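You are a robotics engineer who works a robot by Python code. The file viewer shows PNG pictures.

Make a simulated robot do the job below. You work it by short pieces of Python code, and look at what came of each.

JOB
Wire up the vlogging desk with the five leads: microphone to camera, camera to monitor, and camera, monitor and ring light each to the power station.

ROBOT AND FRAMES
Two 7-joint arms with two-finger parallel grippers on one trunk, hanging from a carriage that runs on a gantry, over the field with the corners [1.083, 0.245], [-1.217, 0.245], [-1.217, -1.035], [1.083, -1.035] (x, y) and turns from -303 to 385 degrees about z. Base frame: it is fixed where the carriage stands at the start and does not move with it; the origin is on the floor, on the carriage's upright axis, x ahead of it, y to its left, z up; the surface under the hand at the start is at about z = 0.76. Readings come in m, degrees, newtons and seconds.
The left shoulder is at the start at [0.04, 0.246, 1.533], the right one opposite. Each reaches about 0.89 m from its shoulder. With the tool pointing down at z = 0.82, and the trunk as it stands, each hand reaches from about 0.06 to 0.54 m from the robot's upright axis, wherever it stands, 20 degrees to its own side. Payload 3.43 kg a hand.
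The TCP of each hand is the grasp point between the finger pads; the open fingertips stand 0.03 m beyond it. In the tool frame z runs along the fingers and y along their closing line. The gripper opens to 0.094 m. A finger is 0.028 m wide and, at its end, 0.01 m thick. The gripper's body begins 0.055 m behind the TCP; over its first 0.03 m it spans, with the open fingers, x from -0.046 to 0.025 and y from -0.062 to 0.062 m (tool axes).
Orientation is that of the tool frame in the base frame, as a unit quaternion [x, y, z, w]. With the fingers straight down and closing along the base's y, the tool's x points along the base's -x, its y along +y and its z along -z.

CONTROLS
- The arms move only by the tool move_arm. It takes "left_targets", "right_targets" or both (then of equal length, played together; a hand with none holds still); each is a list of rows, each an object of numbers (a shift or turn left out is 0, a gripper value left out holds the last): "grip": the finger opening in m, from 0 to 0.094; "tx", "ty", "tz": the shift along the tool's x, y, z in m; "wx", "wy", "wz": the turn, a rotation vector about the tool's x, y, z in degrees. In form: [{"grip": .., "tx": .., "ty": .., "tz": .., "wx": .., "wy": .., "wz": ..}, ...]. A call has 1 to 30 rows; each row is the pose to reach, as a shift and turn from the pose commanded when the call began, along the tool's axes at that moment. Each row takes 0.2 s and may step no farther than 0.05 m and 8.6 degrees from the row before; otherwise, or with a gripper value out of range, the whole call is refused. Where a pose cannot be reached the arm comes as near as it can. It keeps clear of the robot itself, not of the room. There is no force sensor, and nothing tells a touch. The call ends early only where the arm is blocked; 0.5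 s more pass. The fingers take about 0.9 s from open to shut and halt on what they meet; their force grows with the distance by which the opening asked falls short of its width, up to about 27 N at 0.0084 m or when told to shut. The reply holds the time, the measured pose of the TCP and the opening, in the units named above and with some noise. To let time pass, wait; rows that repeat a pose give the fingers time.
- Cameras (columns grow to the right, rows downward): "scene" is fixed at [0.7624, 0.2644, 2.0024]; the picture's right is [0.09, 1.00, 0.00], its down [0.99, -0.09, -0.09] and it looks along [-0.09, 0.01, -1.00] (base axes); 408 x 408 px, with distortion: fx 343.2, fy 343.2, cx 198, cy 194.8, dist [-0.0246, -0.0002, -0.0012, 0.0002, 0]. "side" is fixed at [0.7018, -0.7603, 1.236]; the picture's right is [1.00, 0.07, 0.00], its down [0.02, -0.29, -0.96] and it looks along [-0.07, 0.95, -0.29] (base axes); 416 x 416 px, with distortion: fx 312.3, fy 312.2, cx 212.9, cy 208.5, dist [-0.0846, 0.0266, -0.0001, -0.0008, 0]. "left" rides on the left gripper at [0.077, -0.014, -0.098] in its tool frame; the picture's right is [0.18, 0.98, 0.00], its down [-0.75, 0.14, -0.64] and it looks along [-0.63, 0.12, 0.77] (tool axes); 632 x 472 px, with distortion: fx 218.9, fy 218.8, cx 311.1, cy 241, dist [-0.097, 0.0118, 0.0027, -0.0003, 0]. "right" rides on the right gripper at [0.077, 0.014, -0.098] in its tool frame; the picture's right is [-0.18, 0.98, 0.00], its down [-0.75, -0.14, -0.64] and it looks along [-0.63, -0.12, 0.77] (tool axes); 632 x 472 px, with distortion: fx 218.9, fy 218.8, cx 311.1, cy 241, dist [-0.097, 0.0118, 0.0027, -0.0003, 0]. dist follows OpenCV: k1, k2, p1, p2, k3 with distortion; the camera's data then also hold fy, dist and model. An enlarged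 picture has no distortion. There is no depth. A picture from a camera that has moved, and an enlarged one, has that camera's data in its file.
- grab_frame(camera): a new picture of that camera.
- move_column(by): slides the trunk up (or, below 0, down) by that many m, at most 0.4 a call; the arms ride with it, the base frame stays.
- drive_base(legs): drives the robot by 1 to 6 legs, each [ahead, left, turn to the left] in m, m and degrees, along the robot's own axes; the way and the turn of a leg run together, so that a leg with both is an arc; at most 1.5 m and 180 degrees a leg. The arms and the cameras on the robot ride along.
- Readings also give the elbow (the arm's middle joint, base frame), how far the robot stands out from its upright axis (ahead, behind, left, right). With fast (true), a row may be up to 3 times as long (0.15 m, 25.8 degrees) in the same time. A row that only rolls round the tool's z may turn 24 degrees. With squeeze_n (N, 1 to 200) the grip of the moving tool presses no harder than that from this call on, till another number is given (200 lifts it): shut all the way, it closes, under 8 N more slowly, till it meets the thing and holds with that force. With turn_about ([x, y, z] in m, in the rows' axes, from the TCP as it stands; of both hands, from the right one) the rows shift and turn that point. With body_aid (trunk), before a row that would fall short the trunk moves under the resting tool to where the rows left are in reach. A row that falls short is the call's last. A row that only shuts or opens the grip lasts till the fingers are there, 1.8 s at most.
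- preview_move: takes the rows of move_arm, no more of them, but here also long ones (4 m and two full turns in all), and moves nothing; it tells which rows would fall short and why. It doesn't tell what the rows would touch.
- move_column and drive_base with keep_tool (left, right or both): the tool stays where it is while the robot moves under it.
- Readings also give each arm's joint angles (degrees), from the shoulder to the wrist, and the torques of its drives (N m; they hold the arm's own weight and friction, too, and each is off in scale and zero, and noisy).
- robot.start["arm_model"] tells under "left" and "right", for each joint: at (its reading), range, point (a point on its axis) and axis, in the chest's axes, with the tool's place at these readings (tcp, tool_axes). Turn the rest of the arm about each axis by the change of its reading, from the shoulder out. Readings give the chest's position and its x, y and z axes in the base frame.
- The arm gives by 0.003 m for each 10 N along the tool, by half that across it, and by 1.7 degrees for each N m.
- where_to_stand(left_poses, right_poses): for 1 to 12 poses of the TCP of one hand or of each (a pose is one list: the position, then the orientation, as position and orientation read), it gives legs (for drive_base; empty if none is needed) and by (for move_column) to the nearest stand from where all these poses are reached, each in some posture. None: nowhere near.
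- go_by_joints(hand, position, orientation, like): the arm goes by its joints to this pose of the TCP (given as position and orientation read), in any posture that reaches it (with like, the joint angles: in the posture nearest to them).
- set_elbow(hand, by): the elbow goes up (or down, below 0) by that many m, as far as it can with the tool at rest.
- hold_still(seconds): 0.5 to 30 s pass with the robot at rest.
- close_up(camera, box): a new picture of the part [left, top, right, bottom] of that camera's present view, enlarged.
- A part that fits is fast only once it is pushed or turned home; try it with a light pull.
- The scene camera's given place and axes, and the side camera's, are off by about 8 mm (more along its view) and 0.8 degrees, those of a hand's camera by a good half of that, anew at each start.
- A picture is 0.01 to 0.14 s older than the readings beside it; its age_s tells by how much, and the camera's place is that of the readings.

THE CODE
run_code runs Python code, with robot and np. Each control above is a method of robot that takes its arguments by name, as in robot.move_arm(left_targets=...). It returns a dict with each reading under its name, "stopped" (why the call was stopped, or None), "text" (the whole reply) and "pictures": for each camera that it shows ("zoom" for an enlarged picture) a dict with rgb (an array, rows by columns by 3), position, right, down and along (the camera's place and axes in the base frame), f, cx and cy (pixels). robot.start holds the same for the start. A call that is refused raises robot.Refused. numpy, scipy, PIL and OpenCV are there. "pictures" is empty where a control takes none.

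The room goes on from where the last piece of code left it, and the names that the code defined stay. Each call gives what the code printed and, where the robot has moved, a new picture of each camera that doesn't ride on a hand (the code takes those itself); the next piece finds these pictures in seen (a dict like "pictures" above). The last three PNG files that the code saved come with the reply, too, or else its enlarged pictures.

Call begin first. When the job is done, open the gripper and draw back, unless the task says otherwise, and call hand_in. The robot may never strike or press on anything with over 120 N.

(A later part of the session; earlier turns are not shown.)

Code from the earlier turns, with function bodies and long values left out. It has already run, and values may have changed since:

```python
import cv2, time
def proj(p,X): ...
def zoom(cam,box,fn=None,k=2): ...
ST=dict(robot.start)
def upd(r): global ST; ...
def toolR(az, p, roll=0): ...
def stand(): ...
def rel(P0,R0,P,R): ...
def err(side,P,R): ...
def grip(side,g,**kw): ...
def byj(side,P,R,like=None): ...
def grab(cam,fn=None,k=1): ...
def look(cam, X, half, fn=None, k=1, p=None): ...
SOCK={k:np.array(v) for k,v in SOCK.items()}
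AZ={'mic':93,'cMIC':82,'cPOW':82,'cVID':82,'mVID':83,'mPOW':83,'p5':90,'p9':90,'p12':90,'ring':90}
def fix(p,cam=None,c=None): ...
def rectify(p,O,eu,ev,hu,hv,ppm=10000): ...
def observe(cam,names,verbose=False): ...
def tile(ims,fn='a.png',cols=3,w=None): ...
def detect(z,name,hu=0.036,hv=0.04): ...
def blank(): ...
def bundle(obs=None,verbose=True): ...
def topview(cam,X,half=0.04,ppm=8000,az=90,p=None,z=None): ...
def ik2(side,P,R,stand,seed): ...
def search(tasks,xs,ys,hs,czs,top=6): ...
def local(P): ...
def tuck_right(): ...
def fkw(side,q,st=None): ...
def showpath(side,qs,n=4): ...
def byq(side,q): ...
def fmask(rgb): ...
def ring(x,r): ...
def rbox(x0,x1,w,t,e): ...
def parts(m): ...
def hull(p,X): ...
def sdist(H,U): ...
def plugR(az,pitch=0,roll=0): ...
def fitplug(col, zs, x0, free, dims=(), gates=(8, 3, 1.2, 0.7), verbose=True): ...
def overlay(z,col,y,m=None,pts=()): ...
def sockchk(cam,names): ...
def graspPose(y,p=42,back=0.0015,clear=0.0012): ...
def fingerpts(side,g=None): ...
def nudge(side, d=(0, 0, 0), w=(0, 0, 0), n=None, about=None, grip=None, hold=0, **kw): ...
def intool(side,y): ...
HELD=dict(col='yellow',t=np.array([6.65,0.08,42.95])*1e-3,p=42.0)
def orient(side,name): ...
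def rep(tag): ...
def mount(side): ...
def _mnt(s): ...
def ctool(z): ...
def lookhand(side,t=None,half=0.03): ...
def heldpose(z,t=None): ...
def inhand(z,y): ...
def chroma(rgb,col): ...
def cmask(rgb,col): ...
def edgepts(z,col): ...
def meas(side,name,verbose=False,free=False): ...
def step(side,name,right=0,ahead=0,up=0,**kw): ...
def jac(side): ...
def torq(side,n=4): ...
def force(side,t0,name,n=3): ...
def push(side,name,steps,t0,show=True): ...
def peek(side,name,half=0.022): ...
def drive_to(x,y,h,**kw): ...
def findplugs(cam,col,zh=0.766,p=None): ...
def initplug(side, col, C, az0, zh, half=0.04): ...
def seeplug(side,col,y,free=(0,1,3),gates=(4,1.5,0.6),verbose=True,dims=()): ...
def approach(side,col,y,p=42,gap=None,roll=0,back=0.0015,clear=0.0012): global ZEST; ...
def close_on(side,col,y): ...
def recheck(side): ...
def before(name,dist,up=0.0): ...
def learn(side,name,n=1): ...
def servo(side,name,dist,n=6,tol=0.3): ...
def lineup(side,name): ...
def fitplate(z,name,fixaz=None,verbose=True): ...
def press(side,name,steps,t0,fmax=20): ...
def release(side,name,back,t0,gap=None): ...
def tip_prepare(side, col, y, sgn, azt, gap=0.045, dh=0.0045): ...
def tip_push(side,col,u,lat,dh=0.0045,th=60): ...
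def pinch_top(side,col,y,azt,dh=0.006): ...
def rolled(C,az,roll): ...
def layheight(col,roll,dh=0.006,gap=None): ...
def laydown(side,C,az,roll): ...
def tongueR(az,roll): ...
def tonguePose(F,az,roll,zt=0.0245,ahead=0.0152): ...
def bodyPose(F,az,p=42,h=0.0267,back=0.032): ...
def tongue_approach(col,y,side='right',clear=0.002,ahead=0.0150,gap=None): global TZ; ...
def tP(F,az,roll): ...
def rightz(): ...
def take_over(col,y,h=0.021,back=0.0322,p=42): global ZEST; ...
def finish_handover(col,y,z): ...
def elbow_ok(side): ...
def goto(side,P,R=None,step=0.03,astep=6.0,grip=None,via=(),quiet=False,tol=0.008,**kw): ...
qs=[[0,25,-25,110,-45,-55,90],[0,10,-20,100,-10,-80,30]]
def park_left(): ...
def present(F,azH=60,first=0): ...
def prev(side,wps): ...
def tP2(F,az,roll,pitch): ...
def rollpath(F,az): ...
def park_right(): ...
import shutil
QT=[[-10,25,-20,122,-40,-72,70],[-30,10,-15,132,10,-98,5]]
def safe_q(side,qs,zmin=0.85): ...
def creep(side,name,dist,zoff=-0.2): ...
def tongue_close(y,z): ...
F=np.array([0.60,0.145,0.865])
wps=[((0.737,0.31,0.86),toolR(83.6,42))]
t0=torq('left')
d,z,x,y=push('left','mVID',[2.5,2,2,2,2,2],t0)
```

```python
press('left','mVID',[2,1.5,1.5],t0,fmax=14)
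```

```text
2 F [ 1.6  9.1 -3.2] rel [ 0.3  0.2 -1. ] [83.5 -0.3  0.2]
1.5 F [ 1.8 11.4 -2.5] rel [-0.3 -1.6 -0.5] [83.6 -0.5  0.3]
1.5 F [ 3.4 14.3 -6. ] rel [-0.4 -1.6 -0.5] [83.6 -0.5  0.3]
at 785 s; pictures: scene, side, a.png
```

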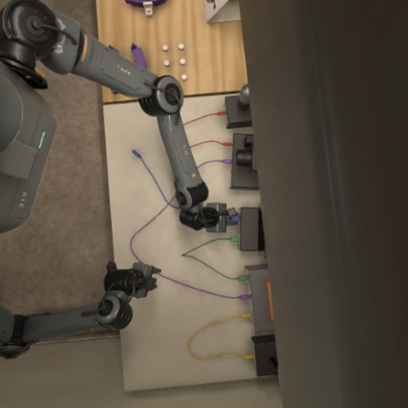

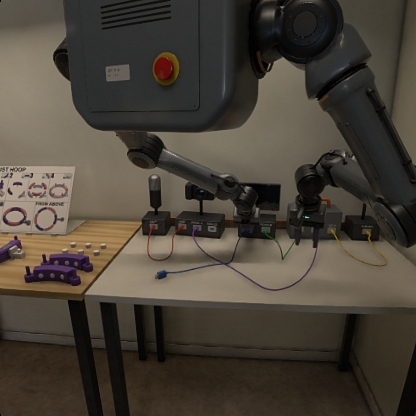

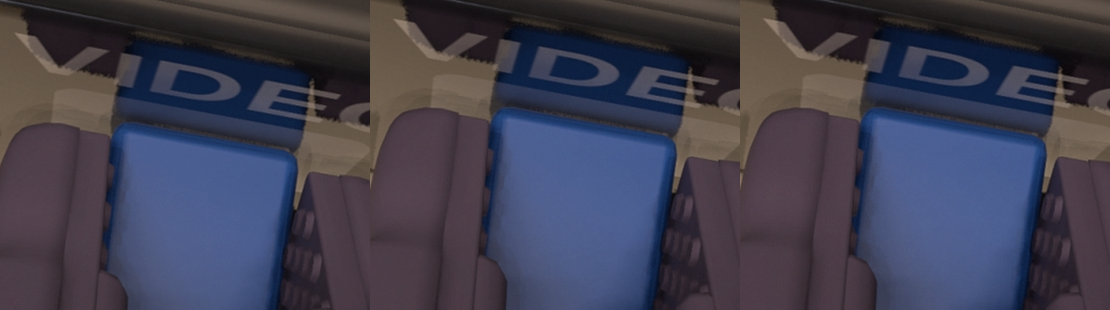

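```python
release('left','mVID',7.5,t0); shutil.copy('a.png','b.png')
goto('left',(0.70,0.31,0.94),toolR(85,42),quiet=True)
park_left()
safe_q('right',qs)
drive_to(0.28,-0.37,70)
wps=[((0.54,0.06,0.85),tongueR(110,0)),((0.485,0.08,0.84),tongueR(200,0))]
if prev('right',wps): goto('right',*wps[-1],via=wps[:-1],astep=7,grip=0.06)
print(findplugs('right','blue',0.77)); grab('right','a.png')
```

```text
eased [ 0.1  2.6 -0.6]
pull [-0.9 -2.7  1.1] [ 0.6  0.3 -0.5]
gap 0.0339
left at [0.4683, 0.2441, 0.9508] err [-1.3  0.4  0.8] gap 0.0339 q [63, 55, -116, 134, -31, -85, -33] elbow [0.1698, 0.2421, 1.2566]
right at [0.8159, 0.2148, 0.8917] q [0.9, 25.1, -25.9, 109.6, -45.6, -54.9, 90.9] elbow [0.9507, -0.2122, 1.055]
right at [0.8762, 0.234, 0.8577] q [0.3, 9.9, -20.3, 99.8, -10.9, -79.7, 30.6] elbow [0.8703, -0.1843, 1.0294]
base [0.2754, -0.3674, 69.2] L [0.1752, 0.0269, 0.9493] [-0.1227, 0.0247, 1.2553] R [0.5841, 0.0137, 0.8586] [0.5782, -0.4009, 1.0292]
preview: every row is in reach
right at [0.4849, 0.0805, 0.8406] err [-0.1  0.5  0.6] gap 0.0602 q [26, -4, -19, 61, -66, -84, -44] elbow [0.5477, -0.2349, 1.0794]
[(array([0.485, 0.086, 0.77 ]), 7.8), (array([0.594, 0.144, 0.77 ]), 3.0), (array([0.587, 0.141, 0.77 ]), 3.0)]
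at 807 s; pictures: scene, side, b.png, a.png
```

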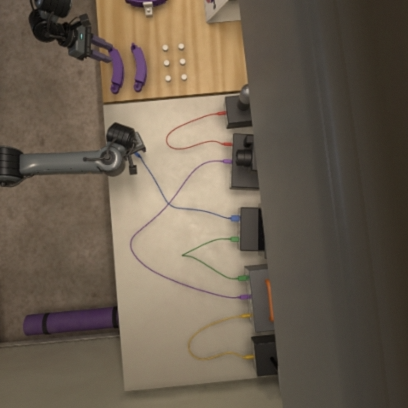

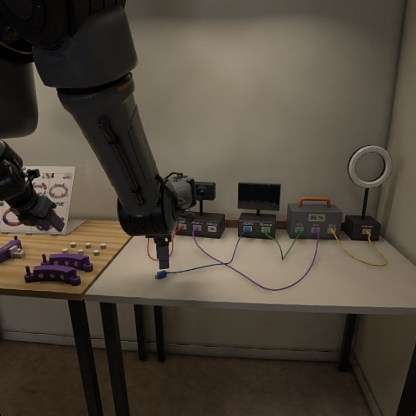

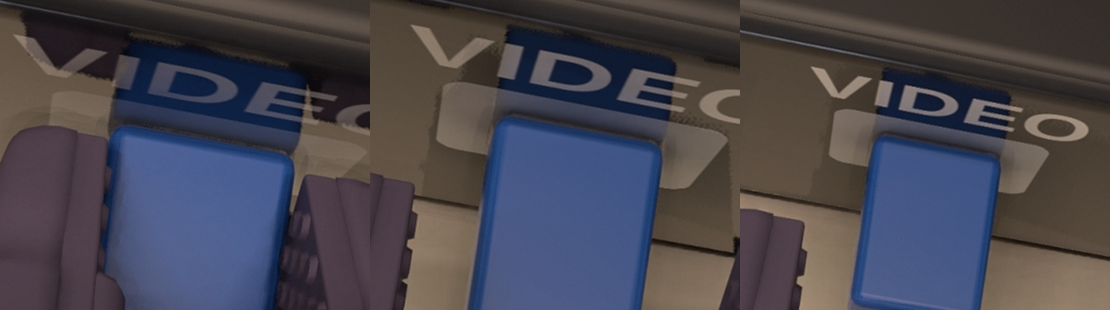

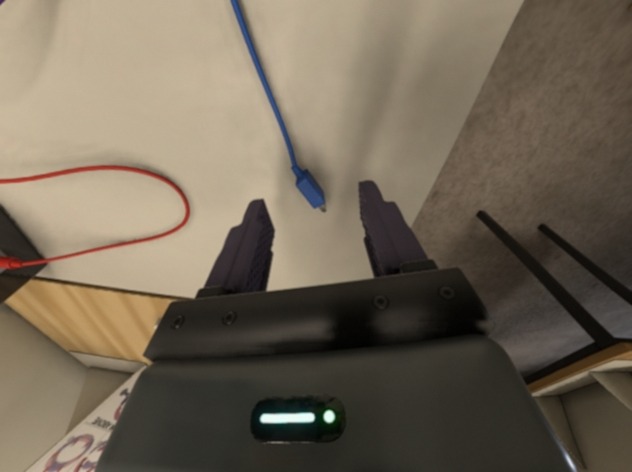

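```python
y=initplug('right','blue',(0.485,0.086),220,0.770,0.028); y[5]=90; print(y)
y,z=seeplug('right','blue',y,gates=(8,4,1.5,0.6))
y,z=tongue_approach('blue',y,clear=0.0025,ahead=0.0153); shutil.copy('a.png','b.png')
tongue_close(y,z)
goto('right',*tP((0.52,0.12,0.82),190,0),step=0.02,astep=5)
drive_to(0.44,-0.25,70,keep_tool='right')
goto('right',*tP((0.61,0.21,0.82),125,0),step=0.02,astep=5)
zoom('side',[150,190,300,340],'a.png',1)
```

```text
[  0.4699   0.0738   0.77   220.3013   0.      90.    ]
blue fit [0.4721 0.0721 0.77  ] [223.7   0.   90. ] {} rms 0.129 [224]
blue fit [0.4714 0.0726 0.77  ] [223.6   0.   90. ] {} rms 0.264 [289]
off target (ahead,left,up) mm [-1.   0.2  0.7] [28.1, -0.8, -35.4, 56.5, -58.9, -72.3, -64.2]
tongue gap 0.0036
right at [0.5053, 0.1155, 0.8421] err [ 0.4 -1.8 -0.4] gap 0.0036 q [31, -5, -18, 54, -51, -83, -50] elbow [0.5517, -0.2133, 1.0928]
base [0.3724, -0.2973, 69.3] L [0.2738, 0.0955, 0.9496] [-0.0289, 0.0893, 1.2574] R [0.5051, 0.1155, 0.8424] [0.5946, -0.2086, 1.0544]
right at [0.6011, 0.2222, 0.8428] err [-0.1 -0.3  0.3] gap 0.0036 q [33, -9, -18, 48, -20, -83, -14] elbow [0.6282, -0.1287, 1.1048]
at 822 s; pictures: scene, side, b.png, a.png
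```

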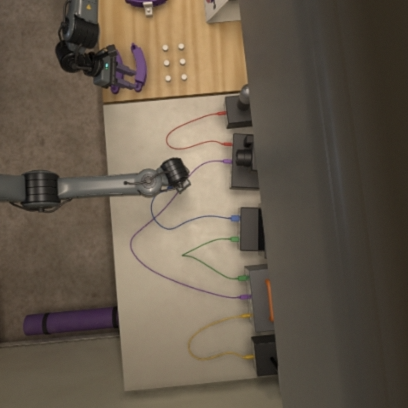

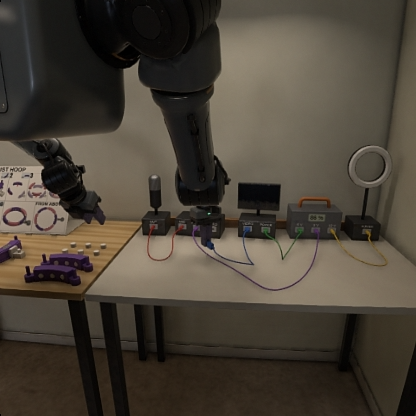

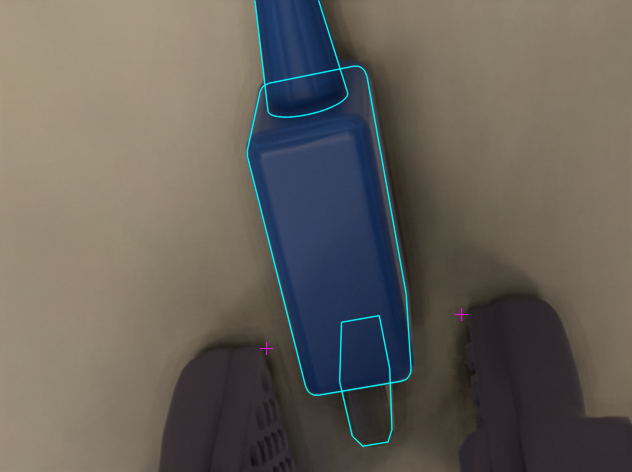

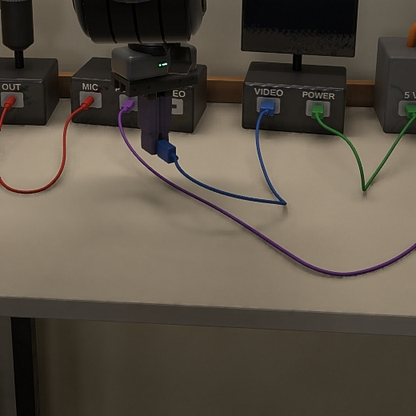

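```python
goto('right',*tP((0.57,0.15,0.84),120,0),step=0.02,astep=5)
drive_to(0.51,-0.17,70)
F=np.array([0.65,0.23,0.865]); wps=rollpath(F,60)
if prev('right',wps):
    goto('right',*wps[-1],via=wps[:-1],astep=6,step=0.02); yl,zl,zr=present(F,first=3); shutil.copy('a.png','b.png')
    y,z,zr=take_over('blue',yl,back=0.033)
```

```text
right at [0.5639, 0.1636, 0.8627] err [1.6 0.3 0.2] gap 0.0036 q [19, -9, -21, 71, -20, -93, -7] elbow [0.605, -0.1908, 1.0646]
base [0.5138, -0.1682, 70.7] L [0.405, 0.2197, 0.9499] [0.1033, 0.2128, 1.2546] R [0.6955, 0.2911, 0.8623] [0.7413, -0.0597, 1.0637]
preview: every row is in reach
right at [0.6751, 0.2335, 0.8641] err [-2.   1.5 -0.9] gap 0.0036 q [16, 9, -15, 46, -75, 21, 65] elbow [0.8379, -0.1127, 1.0556]
left at [0.6266, 0.1898, 0.9353] err [ 0.1  0.5 -1.4] gap 0.04 q [52, 27, -100, 116, -32, -79, -55] elbow [0.2574, 0.2318, 1.1706]
blue fit [0.6493 0.2328 0.865 ] [60.2  0.   0. ] {} rms 0.268 [259]
blue fit [0.6499 0.2283 0.8662] [60.2  0.8  0. ] {} rms 0.12 [314]
z [0.8658 0.8642] right gap 0.0036
blue fit [0.6493 0.2328 0.865 ] [60.1  0.   0. ] {} rms 0.256 [279]
from tool (ahead,left,up) [ 33.2   -0.69 -21.75] tcp z 0.8861 sd 0.0006 az diff -0.4
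at 838 s; pictures: scene, side, b.png, a.png
```

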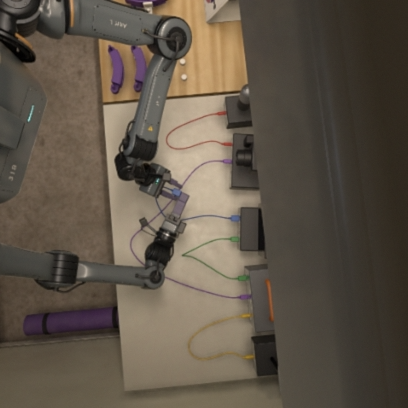

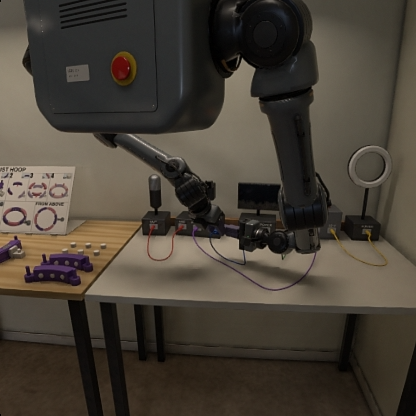

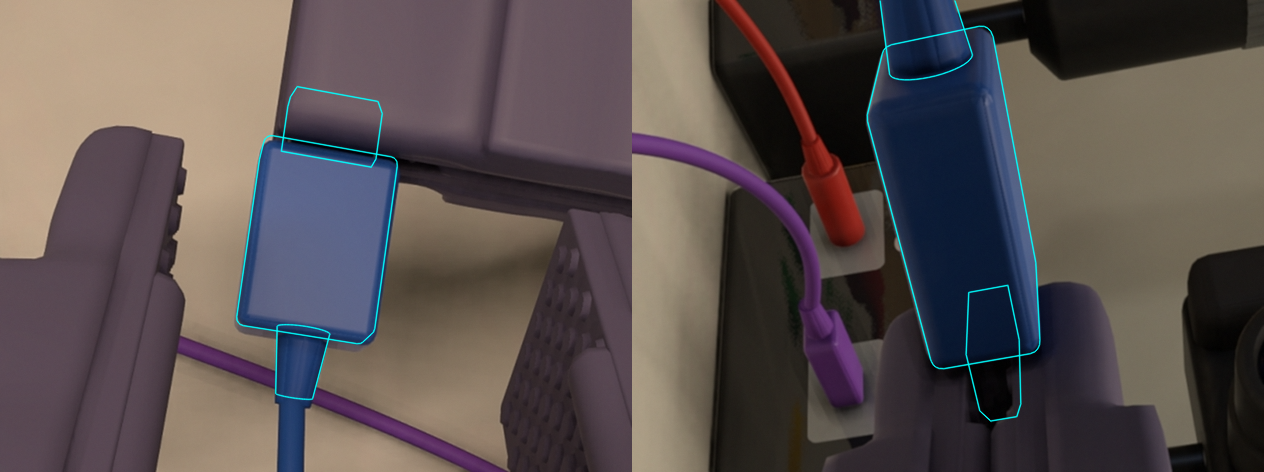

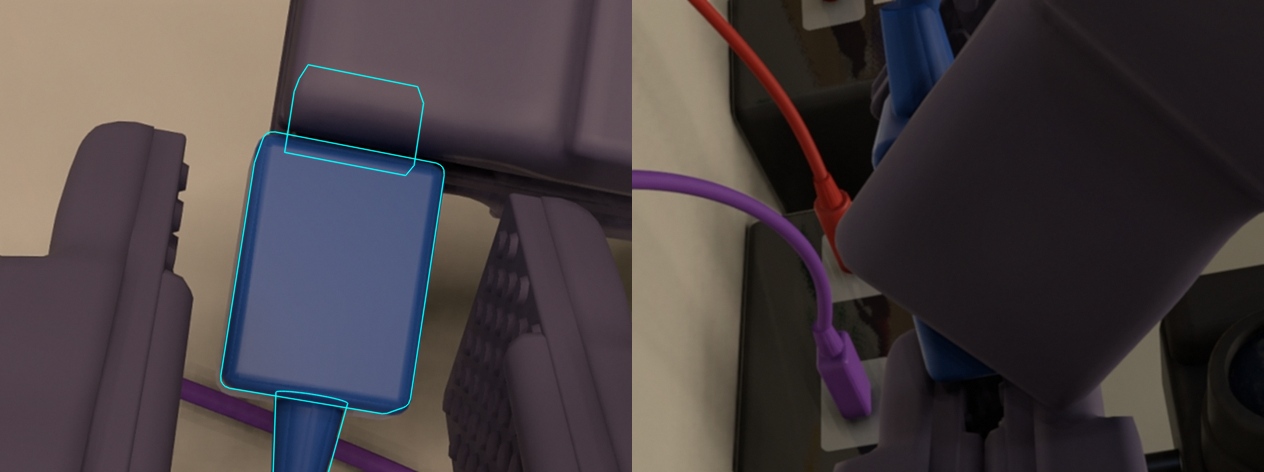

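```python
y2,z,zr=finish_handover('blue',y,z); HELD['t'][1]=-0.0001; shutil.copy('a.png','b.png')
park_right()
SOCK['cVID'][:2]=[0.6068,0.4095]
wps=[((0.595,0.30,0.865),toolR(81.9,42))]
if prev('left',wps+[before('cVID',0.0)]):
    goto('left',*wps[-1],step=0.02,astep=5); lineup('left','cVID')
```

```text
left gap 0.0198
right gap 0.0202
blue fit [0.6485 0.2304 0.8653] [60.3 -0.3 -0.2] {} rms 0.154 [198]
held [ 33.01  -0.03 -20.95] 0.0198
preview: every row is in reach
right at [0.8527, 0.0968, 0.8972] err [ 0.7 -0.7  0.8] gap 0.0405 q [-2, 34, -18, 118, -75, -67, 107] elbow [0.9358, -0.2607, 1.0799]
preview: every row is in reach
left at [0.5931, 0.3023, 0.8663] err [-1.9  2.3  1.3] gap 0.0198 q [50, 26, -96, 96, -27, -75, -49] elbow [0.2554, 0.2227, 1.159]
cVID plate [0.6068 0.4094 0.803 ] az 82.0 n 88 med 0.004
cVID plate [0.6055 0.4105 0.8009] az 81.9 n 88 med 0.004
held now [ 32.98   0.06 -20.95] gap 0.0198
 rel [ 1.15 35.13  0.55] world [0.6055 0.4103 0.8012] plug [81.8  0.1  0.2]
 rel [ 1.05 18.53 -0.46] world [0.6062 0.4101 0.8023] plug [81.9  0.2  0.3]
 rel [ 1.05 18.53 -0.46] world [0.6062 0.4101 0.8023] plug [81.9  0.2  0.3]
 rel [ 0.11 11.39 -0.14] world [0.6055 0.4095 0.8022] plug [81.9  0.2  0.2]
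at 852 s; pictures: scene, side, b.png, a.png
```

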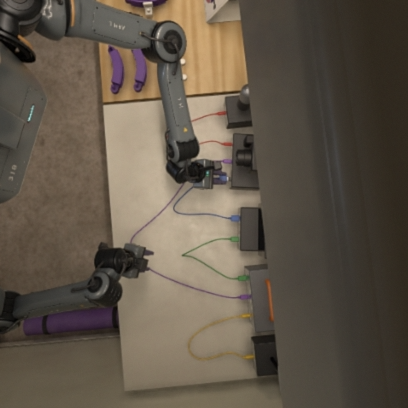

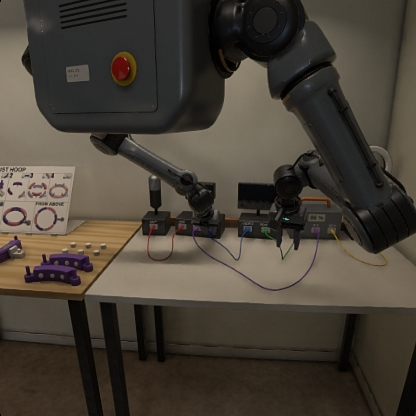

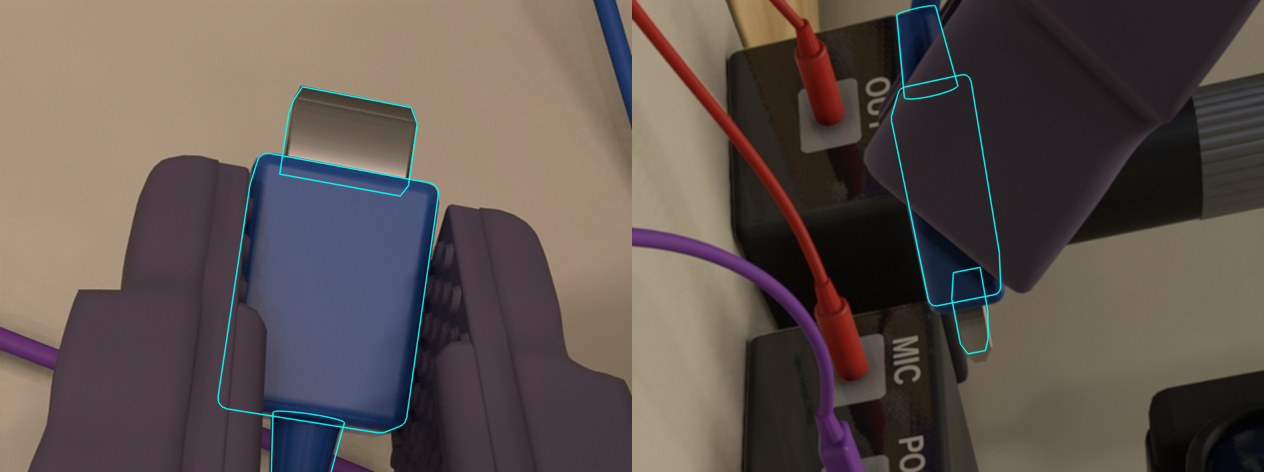

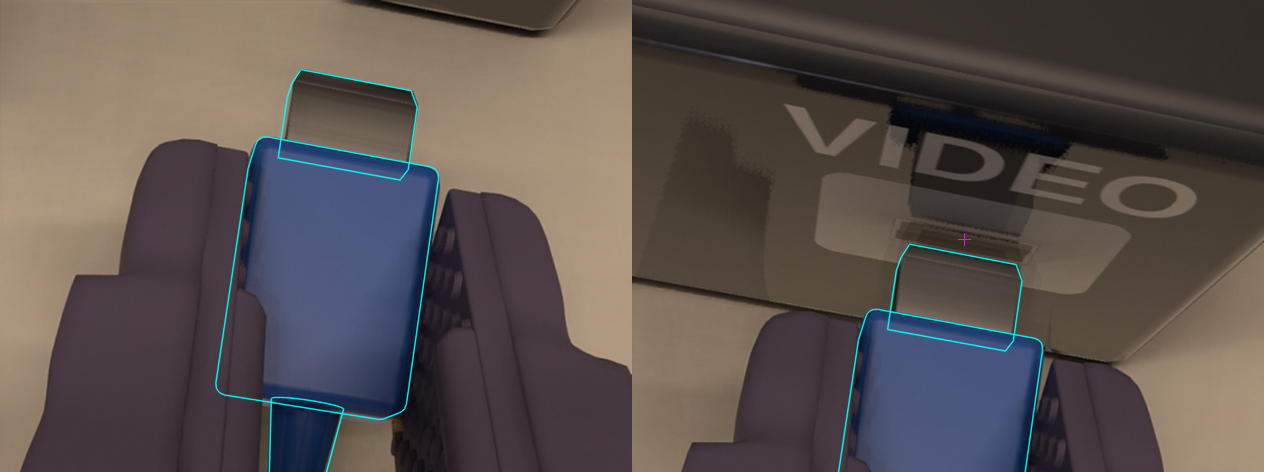

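```python
t0=torq('left'); d,z,x,y=push('left','cVID',[3.5,2,2],t0)
```

```text
push 3.5 rel [ 0.17  8.55 -0.08] socket [0.607  0.4083 0.8019] F right,ahead,up [-0.3  1.4 -1. ]
push 2 rel [ 0.28  7.81 -0.19] socket [0.6059 0.4098 0.802 ] F right,ahead,up [-0.1  2.5 -1. ]
push 2 rel [0.27 6.8  0.01] socket [0.6076 0.4098 0.8026] F right,ahead,up [ 0.4  5.  -2. ]
at 858 s; pictures: scene, side, a.png
```

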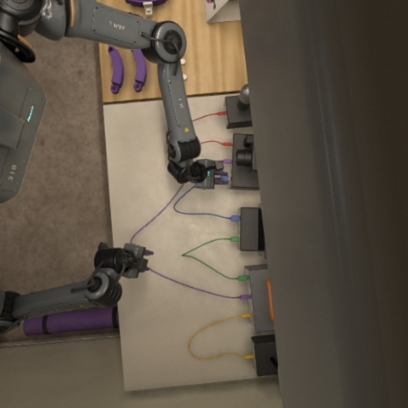

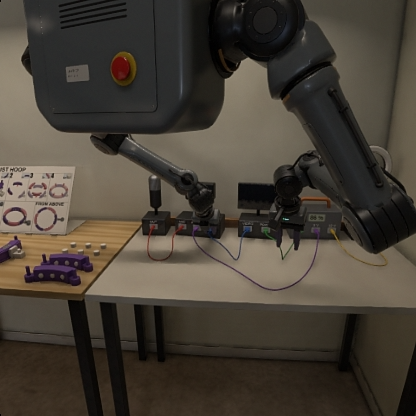

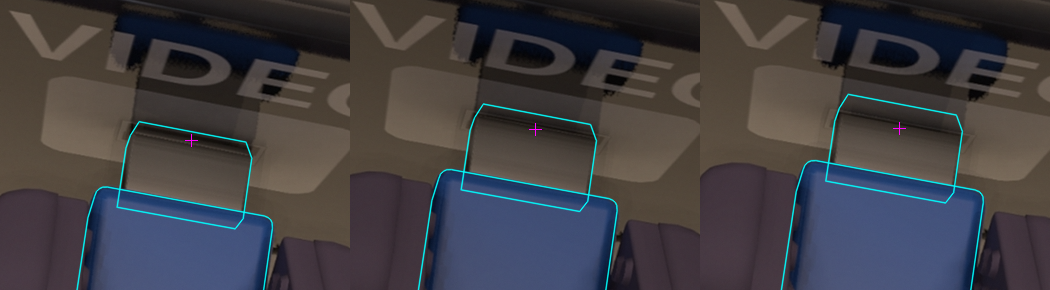

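```python
press('left','cVID',[3,3,2.5,1.5,1.5],t0,fmax=13.5)
```

```text
3 F [ 0.7  7.1 -2.8] rel [ 0.1  6.1 -0.2] [81.9 -0.2  0.2]
3 F [ 1.4 10.4 -4.4] rel [0.2 3.7 0.2] [81.8 -0.1  0.3]
2.5 F [ 1.1  8.5 -4.1] rel [ 0.   0.5 -0.7] [81.8 -0.1  0.3]
1.5 F [ 1.6 10.  -5. ] rel [-0.   0.3 -0.6] [81.8 -0.1  0.3]
1.5 F [ 1.9 11.6 -5.5] rel [0.4 0.1 0.1] [81.8 -0.2  0.3]
at 866 s; pictures: scene, side, a.png
```

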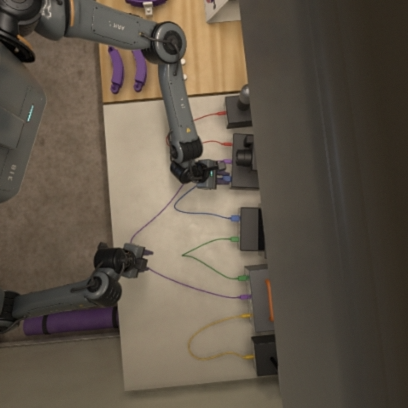

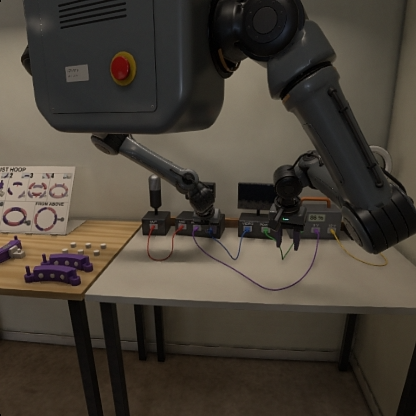

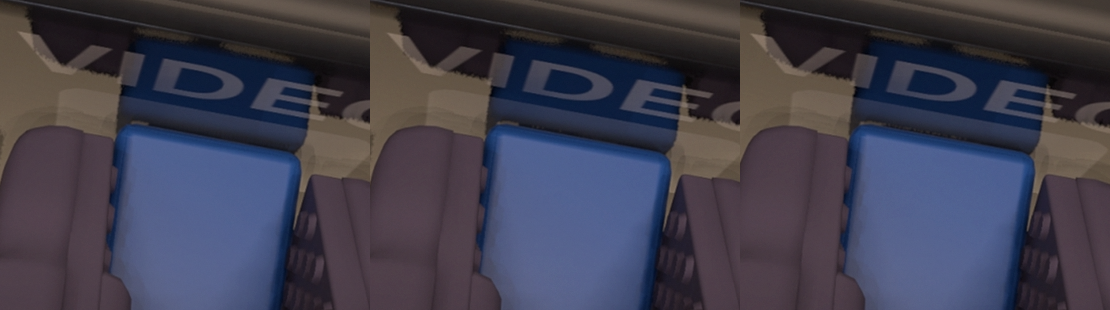

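```python
release('left','cVID',7.6,t0); shutil.copy('a.png','b.png')
goto('left',(0.58,0.27,0.95),toolR(82,42),grip=0.094,quiet=True)
safe_q('right',QT); print(grip('right',0.094))
drive_to(0.51,-0.36,70)
S=fix(grab('scene'),'scene'); ims=[]
for n in ['mic','cMIC','cPOW','cVID','mVID','mPOW','p5','p9','p12','ring']:
    u,v=proj(S,SOCK[n]-[0,0.02,0])[0]; z=zoom('scene',[u-34,v-34,u+34,v+34],None,1); c=proj(z,SOCK[n]-[0,0.022,0])[0].astype(int)
    im=z['rgb'][c[1]-45:c[1]+45,c[0]-60:c[0]+60]; im=cv2.resize(im,None,fx=2,fy=2,interpolation=cv2.INTER_CUBIC); cv2.putText(im,n,(4,16),0,0.55,(255,255,255),1); ims.append(im)
tile(ims,cols=5)
```

```text
eased [-0.  -0.1  0.6]
pull [-0.5 -3.2  1.5] [-1.1 -0.8 -0.8]
gap 0.0337
right at [0.7861, 0.1375, 0.9145] q [-9.6, 24.6, -20.1, 121.8, -41.3, -72.1, 70.6] elbow [0.8739, -0.2816, 1.0537]
right at [0.7758, 0.0038, 0.906] q [-29.9, 9.6, -14.9, 131.8, 8.4, -98.0, 5.7] elbow [0.7554, -0.3653, 1.061]
0.0936
base [0.5027, -0.3632, 69.6] L [0.5786, 0.0775, 0.95] [0.2177, -0.0183, 1.1155] R [0.7723, -0.1906, 0.9062] [0.7425, -0.5564, 1.0586]
at 881 s; pictures: scene, side, b.png, a.png
```

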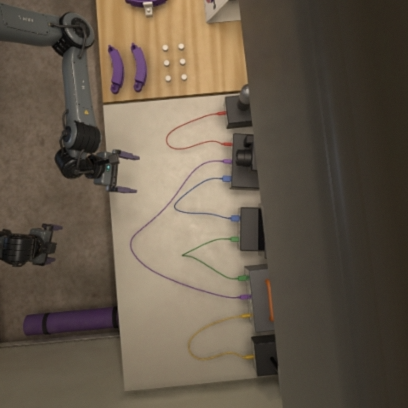

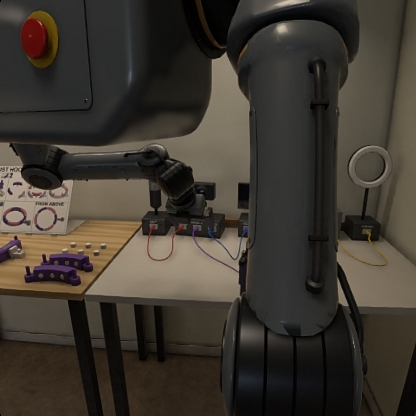

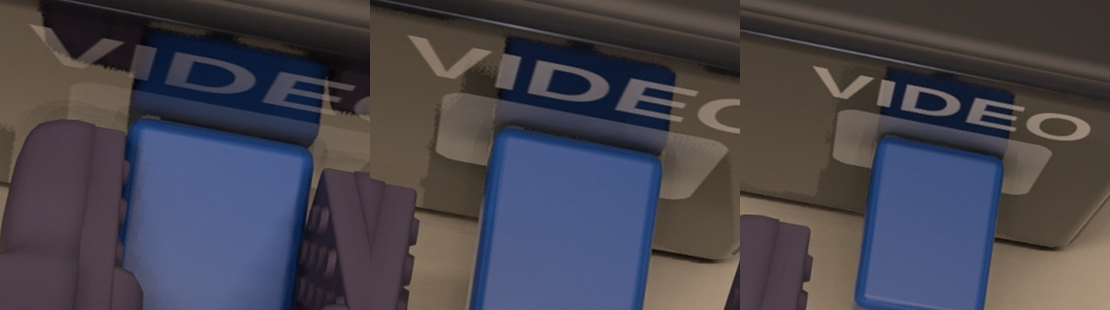

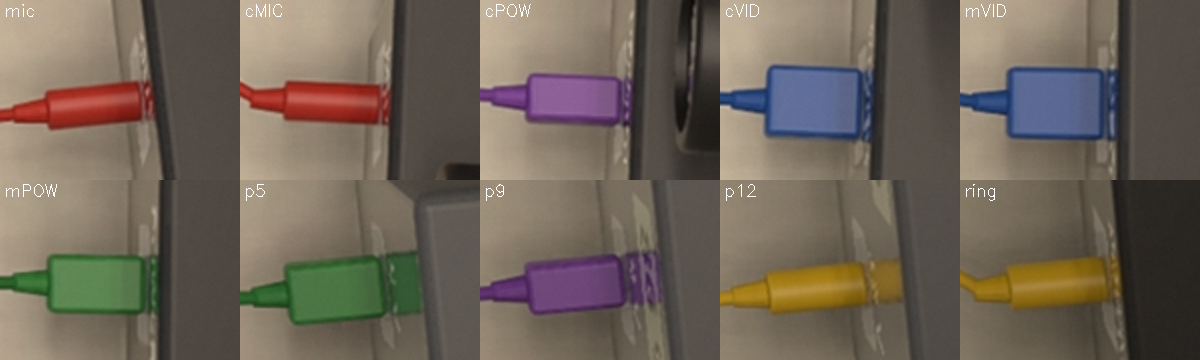

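```python
upd(robot.hold_still(seconds=10)); print(ST['left_finger_gap'],ST['right_finger_gap'],ST['left_position'],ST['right_position'])
a=robot.start['pictures']['scene']['rgb'][:400,90:290]; b=grab('scene')['rgb'][:400,90:290]
tile([cv2.resize(i,None,fx=2,fy=2,interpolation=cv2.INTER_CUBIC) for i in (a,b)])
```

```text
0.0941 0.0936 [0.5786, 0.0775, 0.9501] [0.7723, -0.1907, 0.9063]
at 891 s; pictures: scene, side, a.png
```

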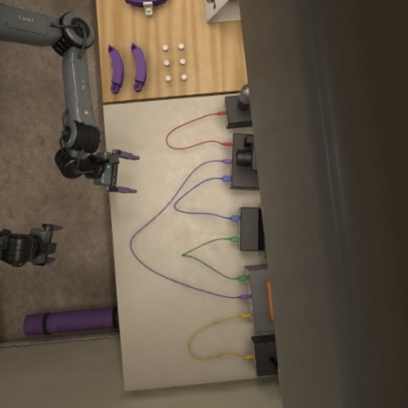

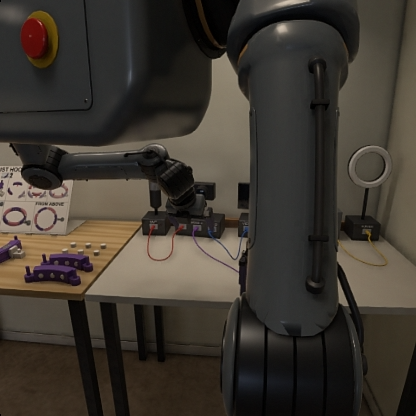

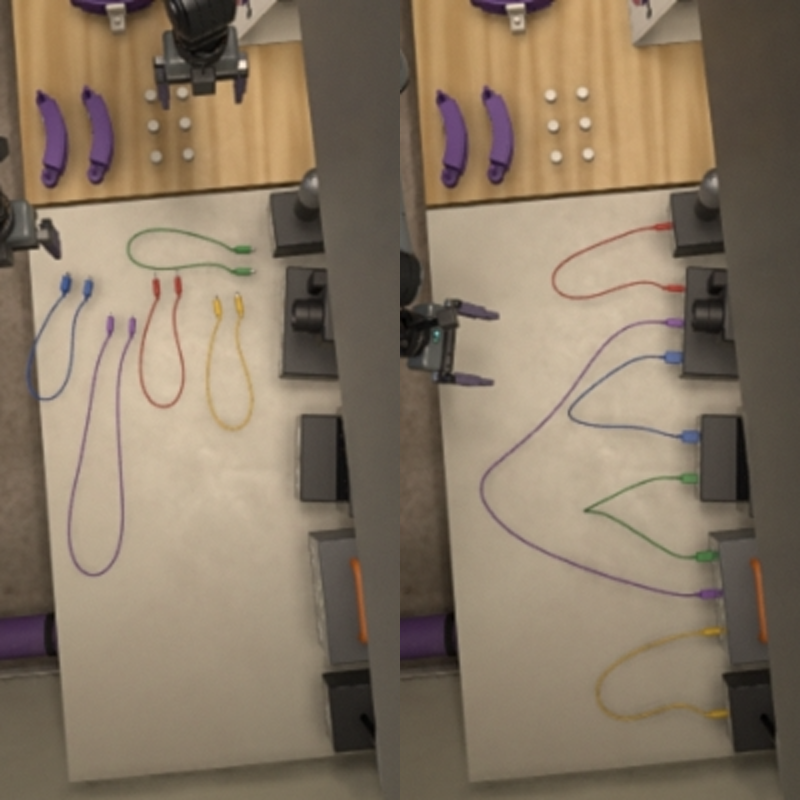

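Request:
hand_in()

```text
Handed in.
```

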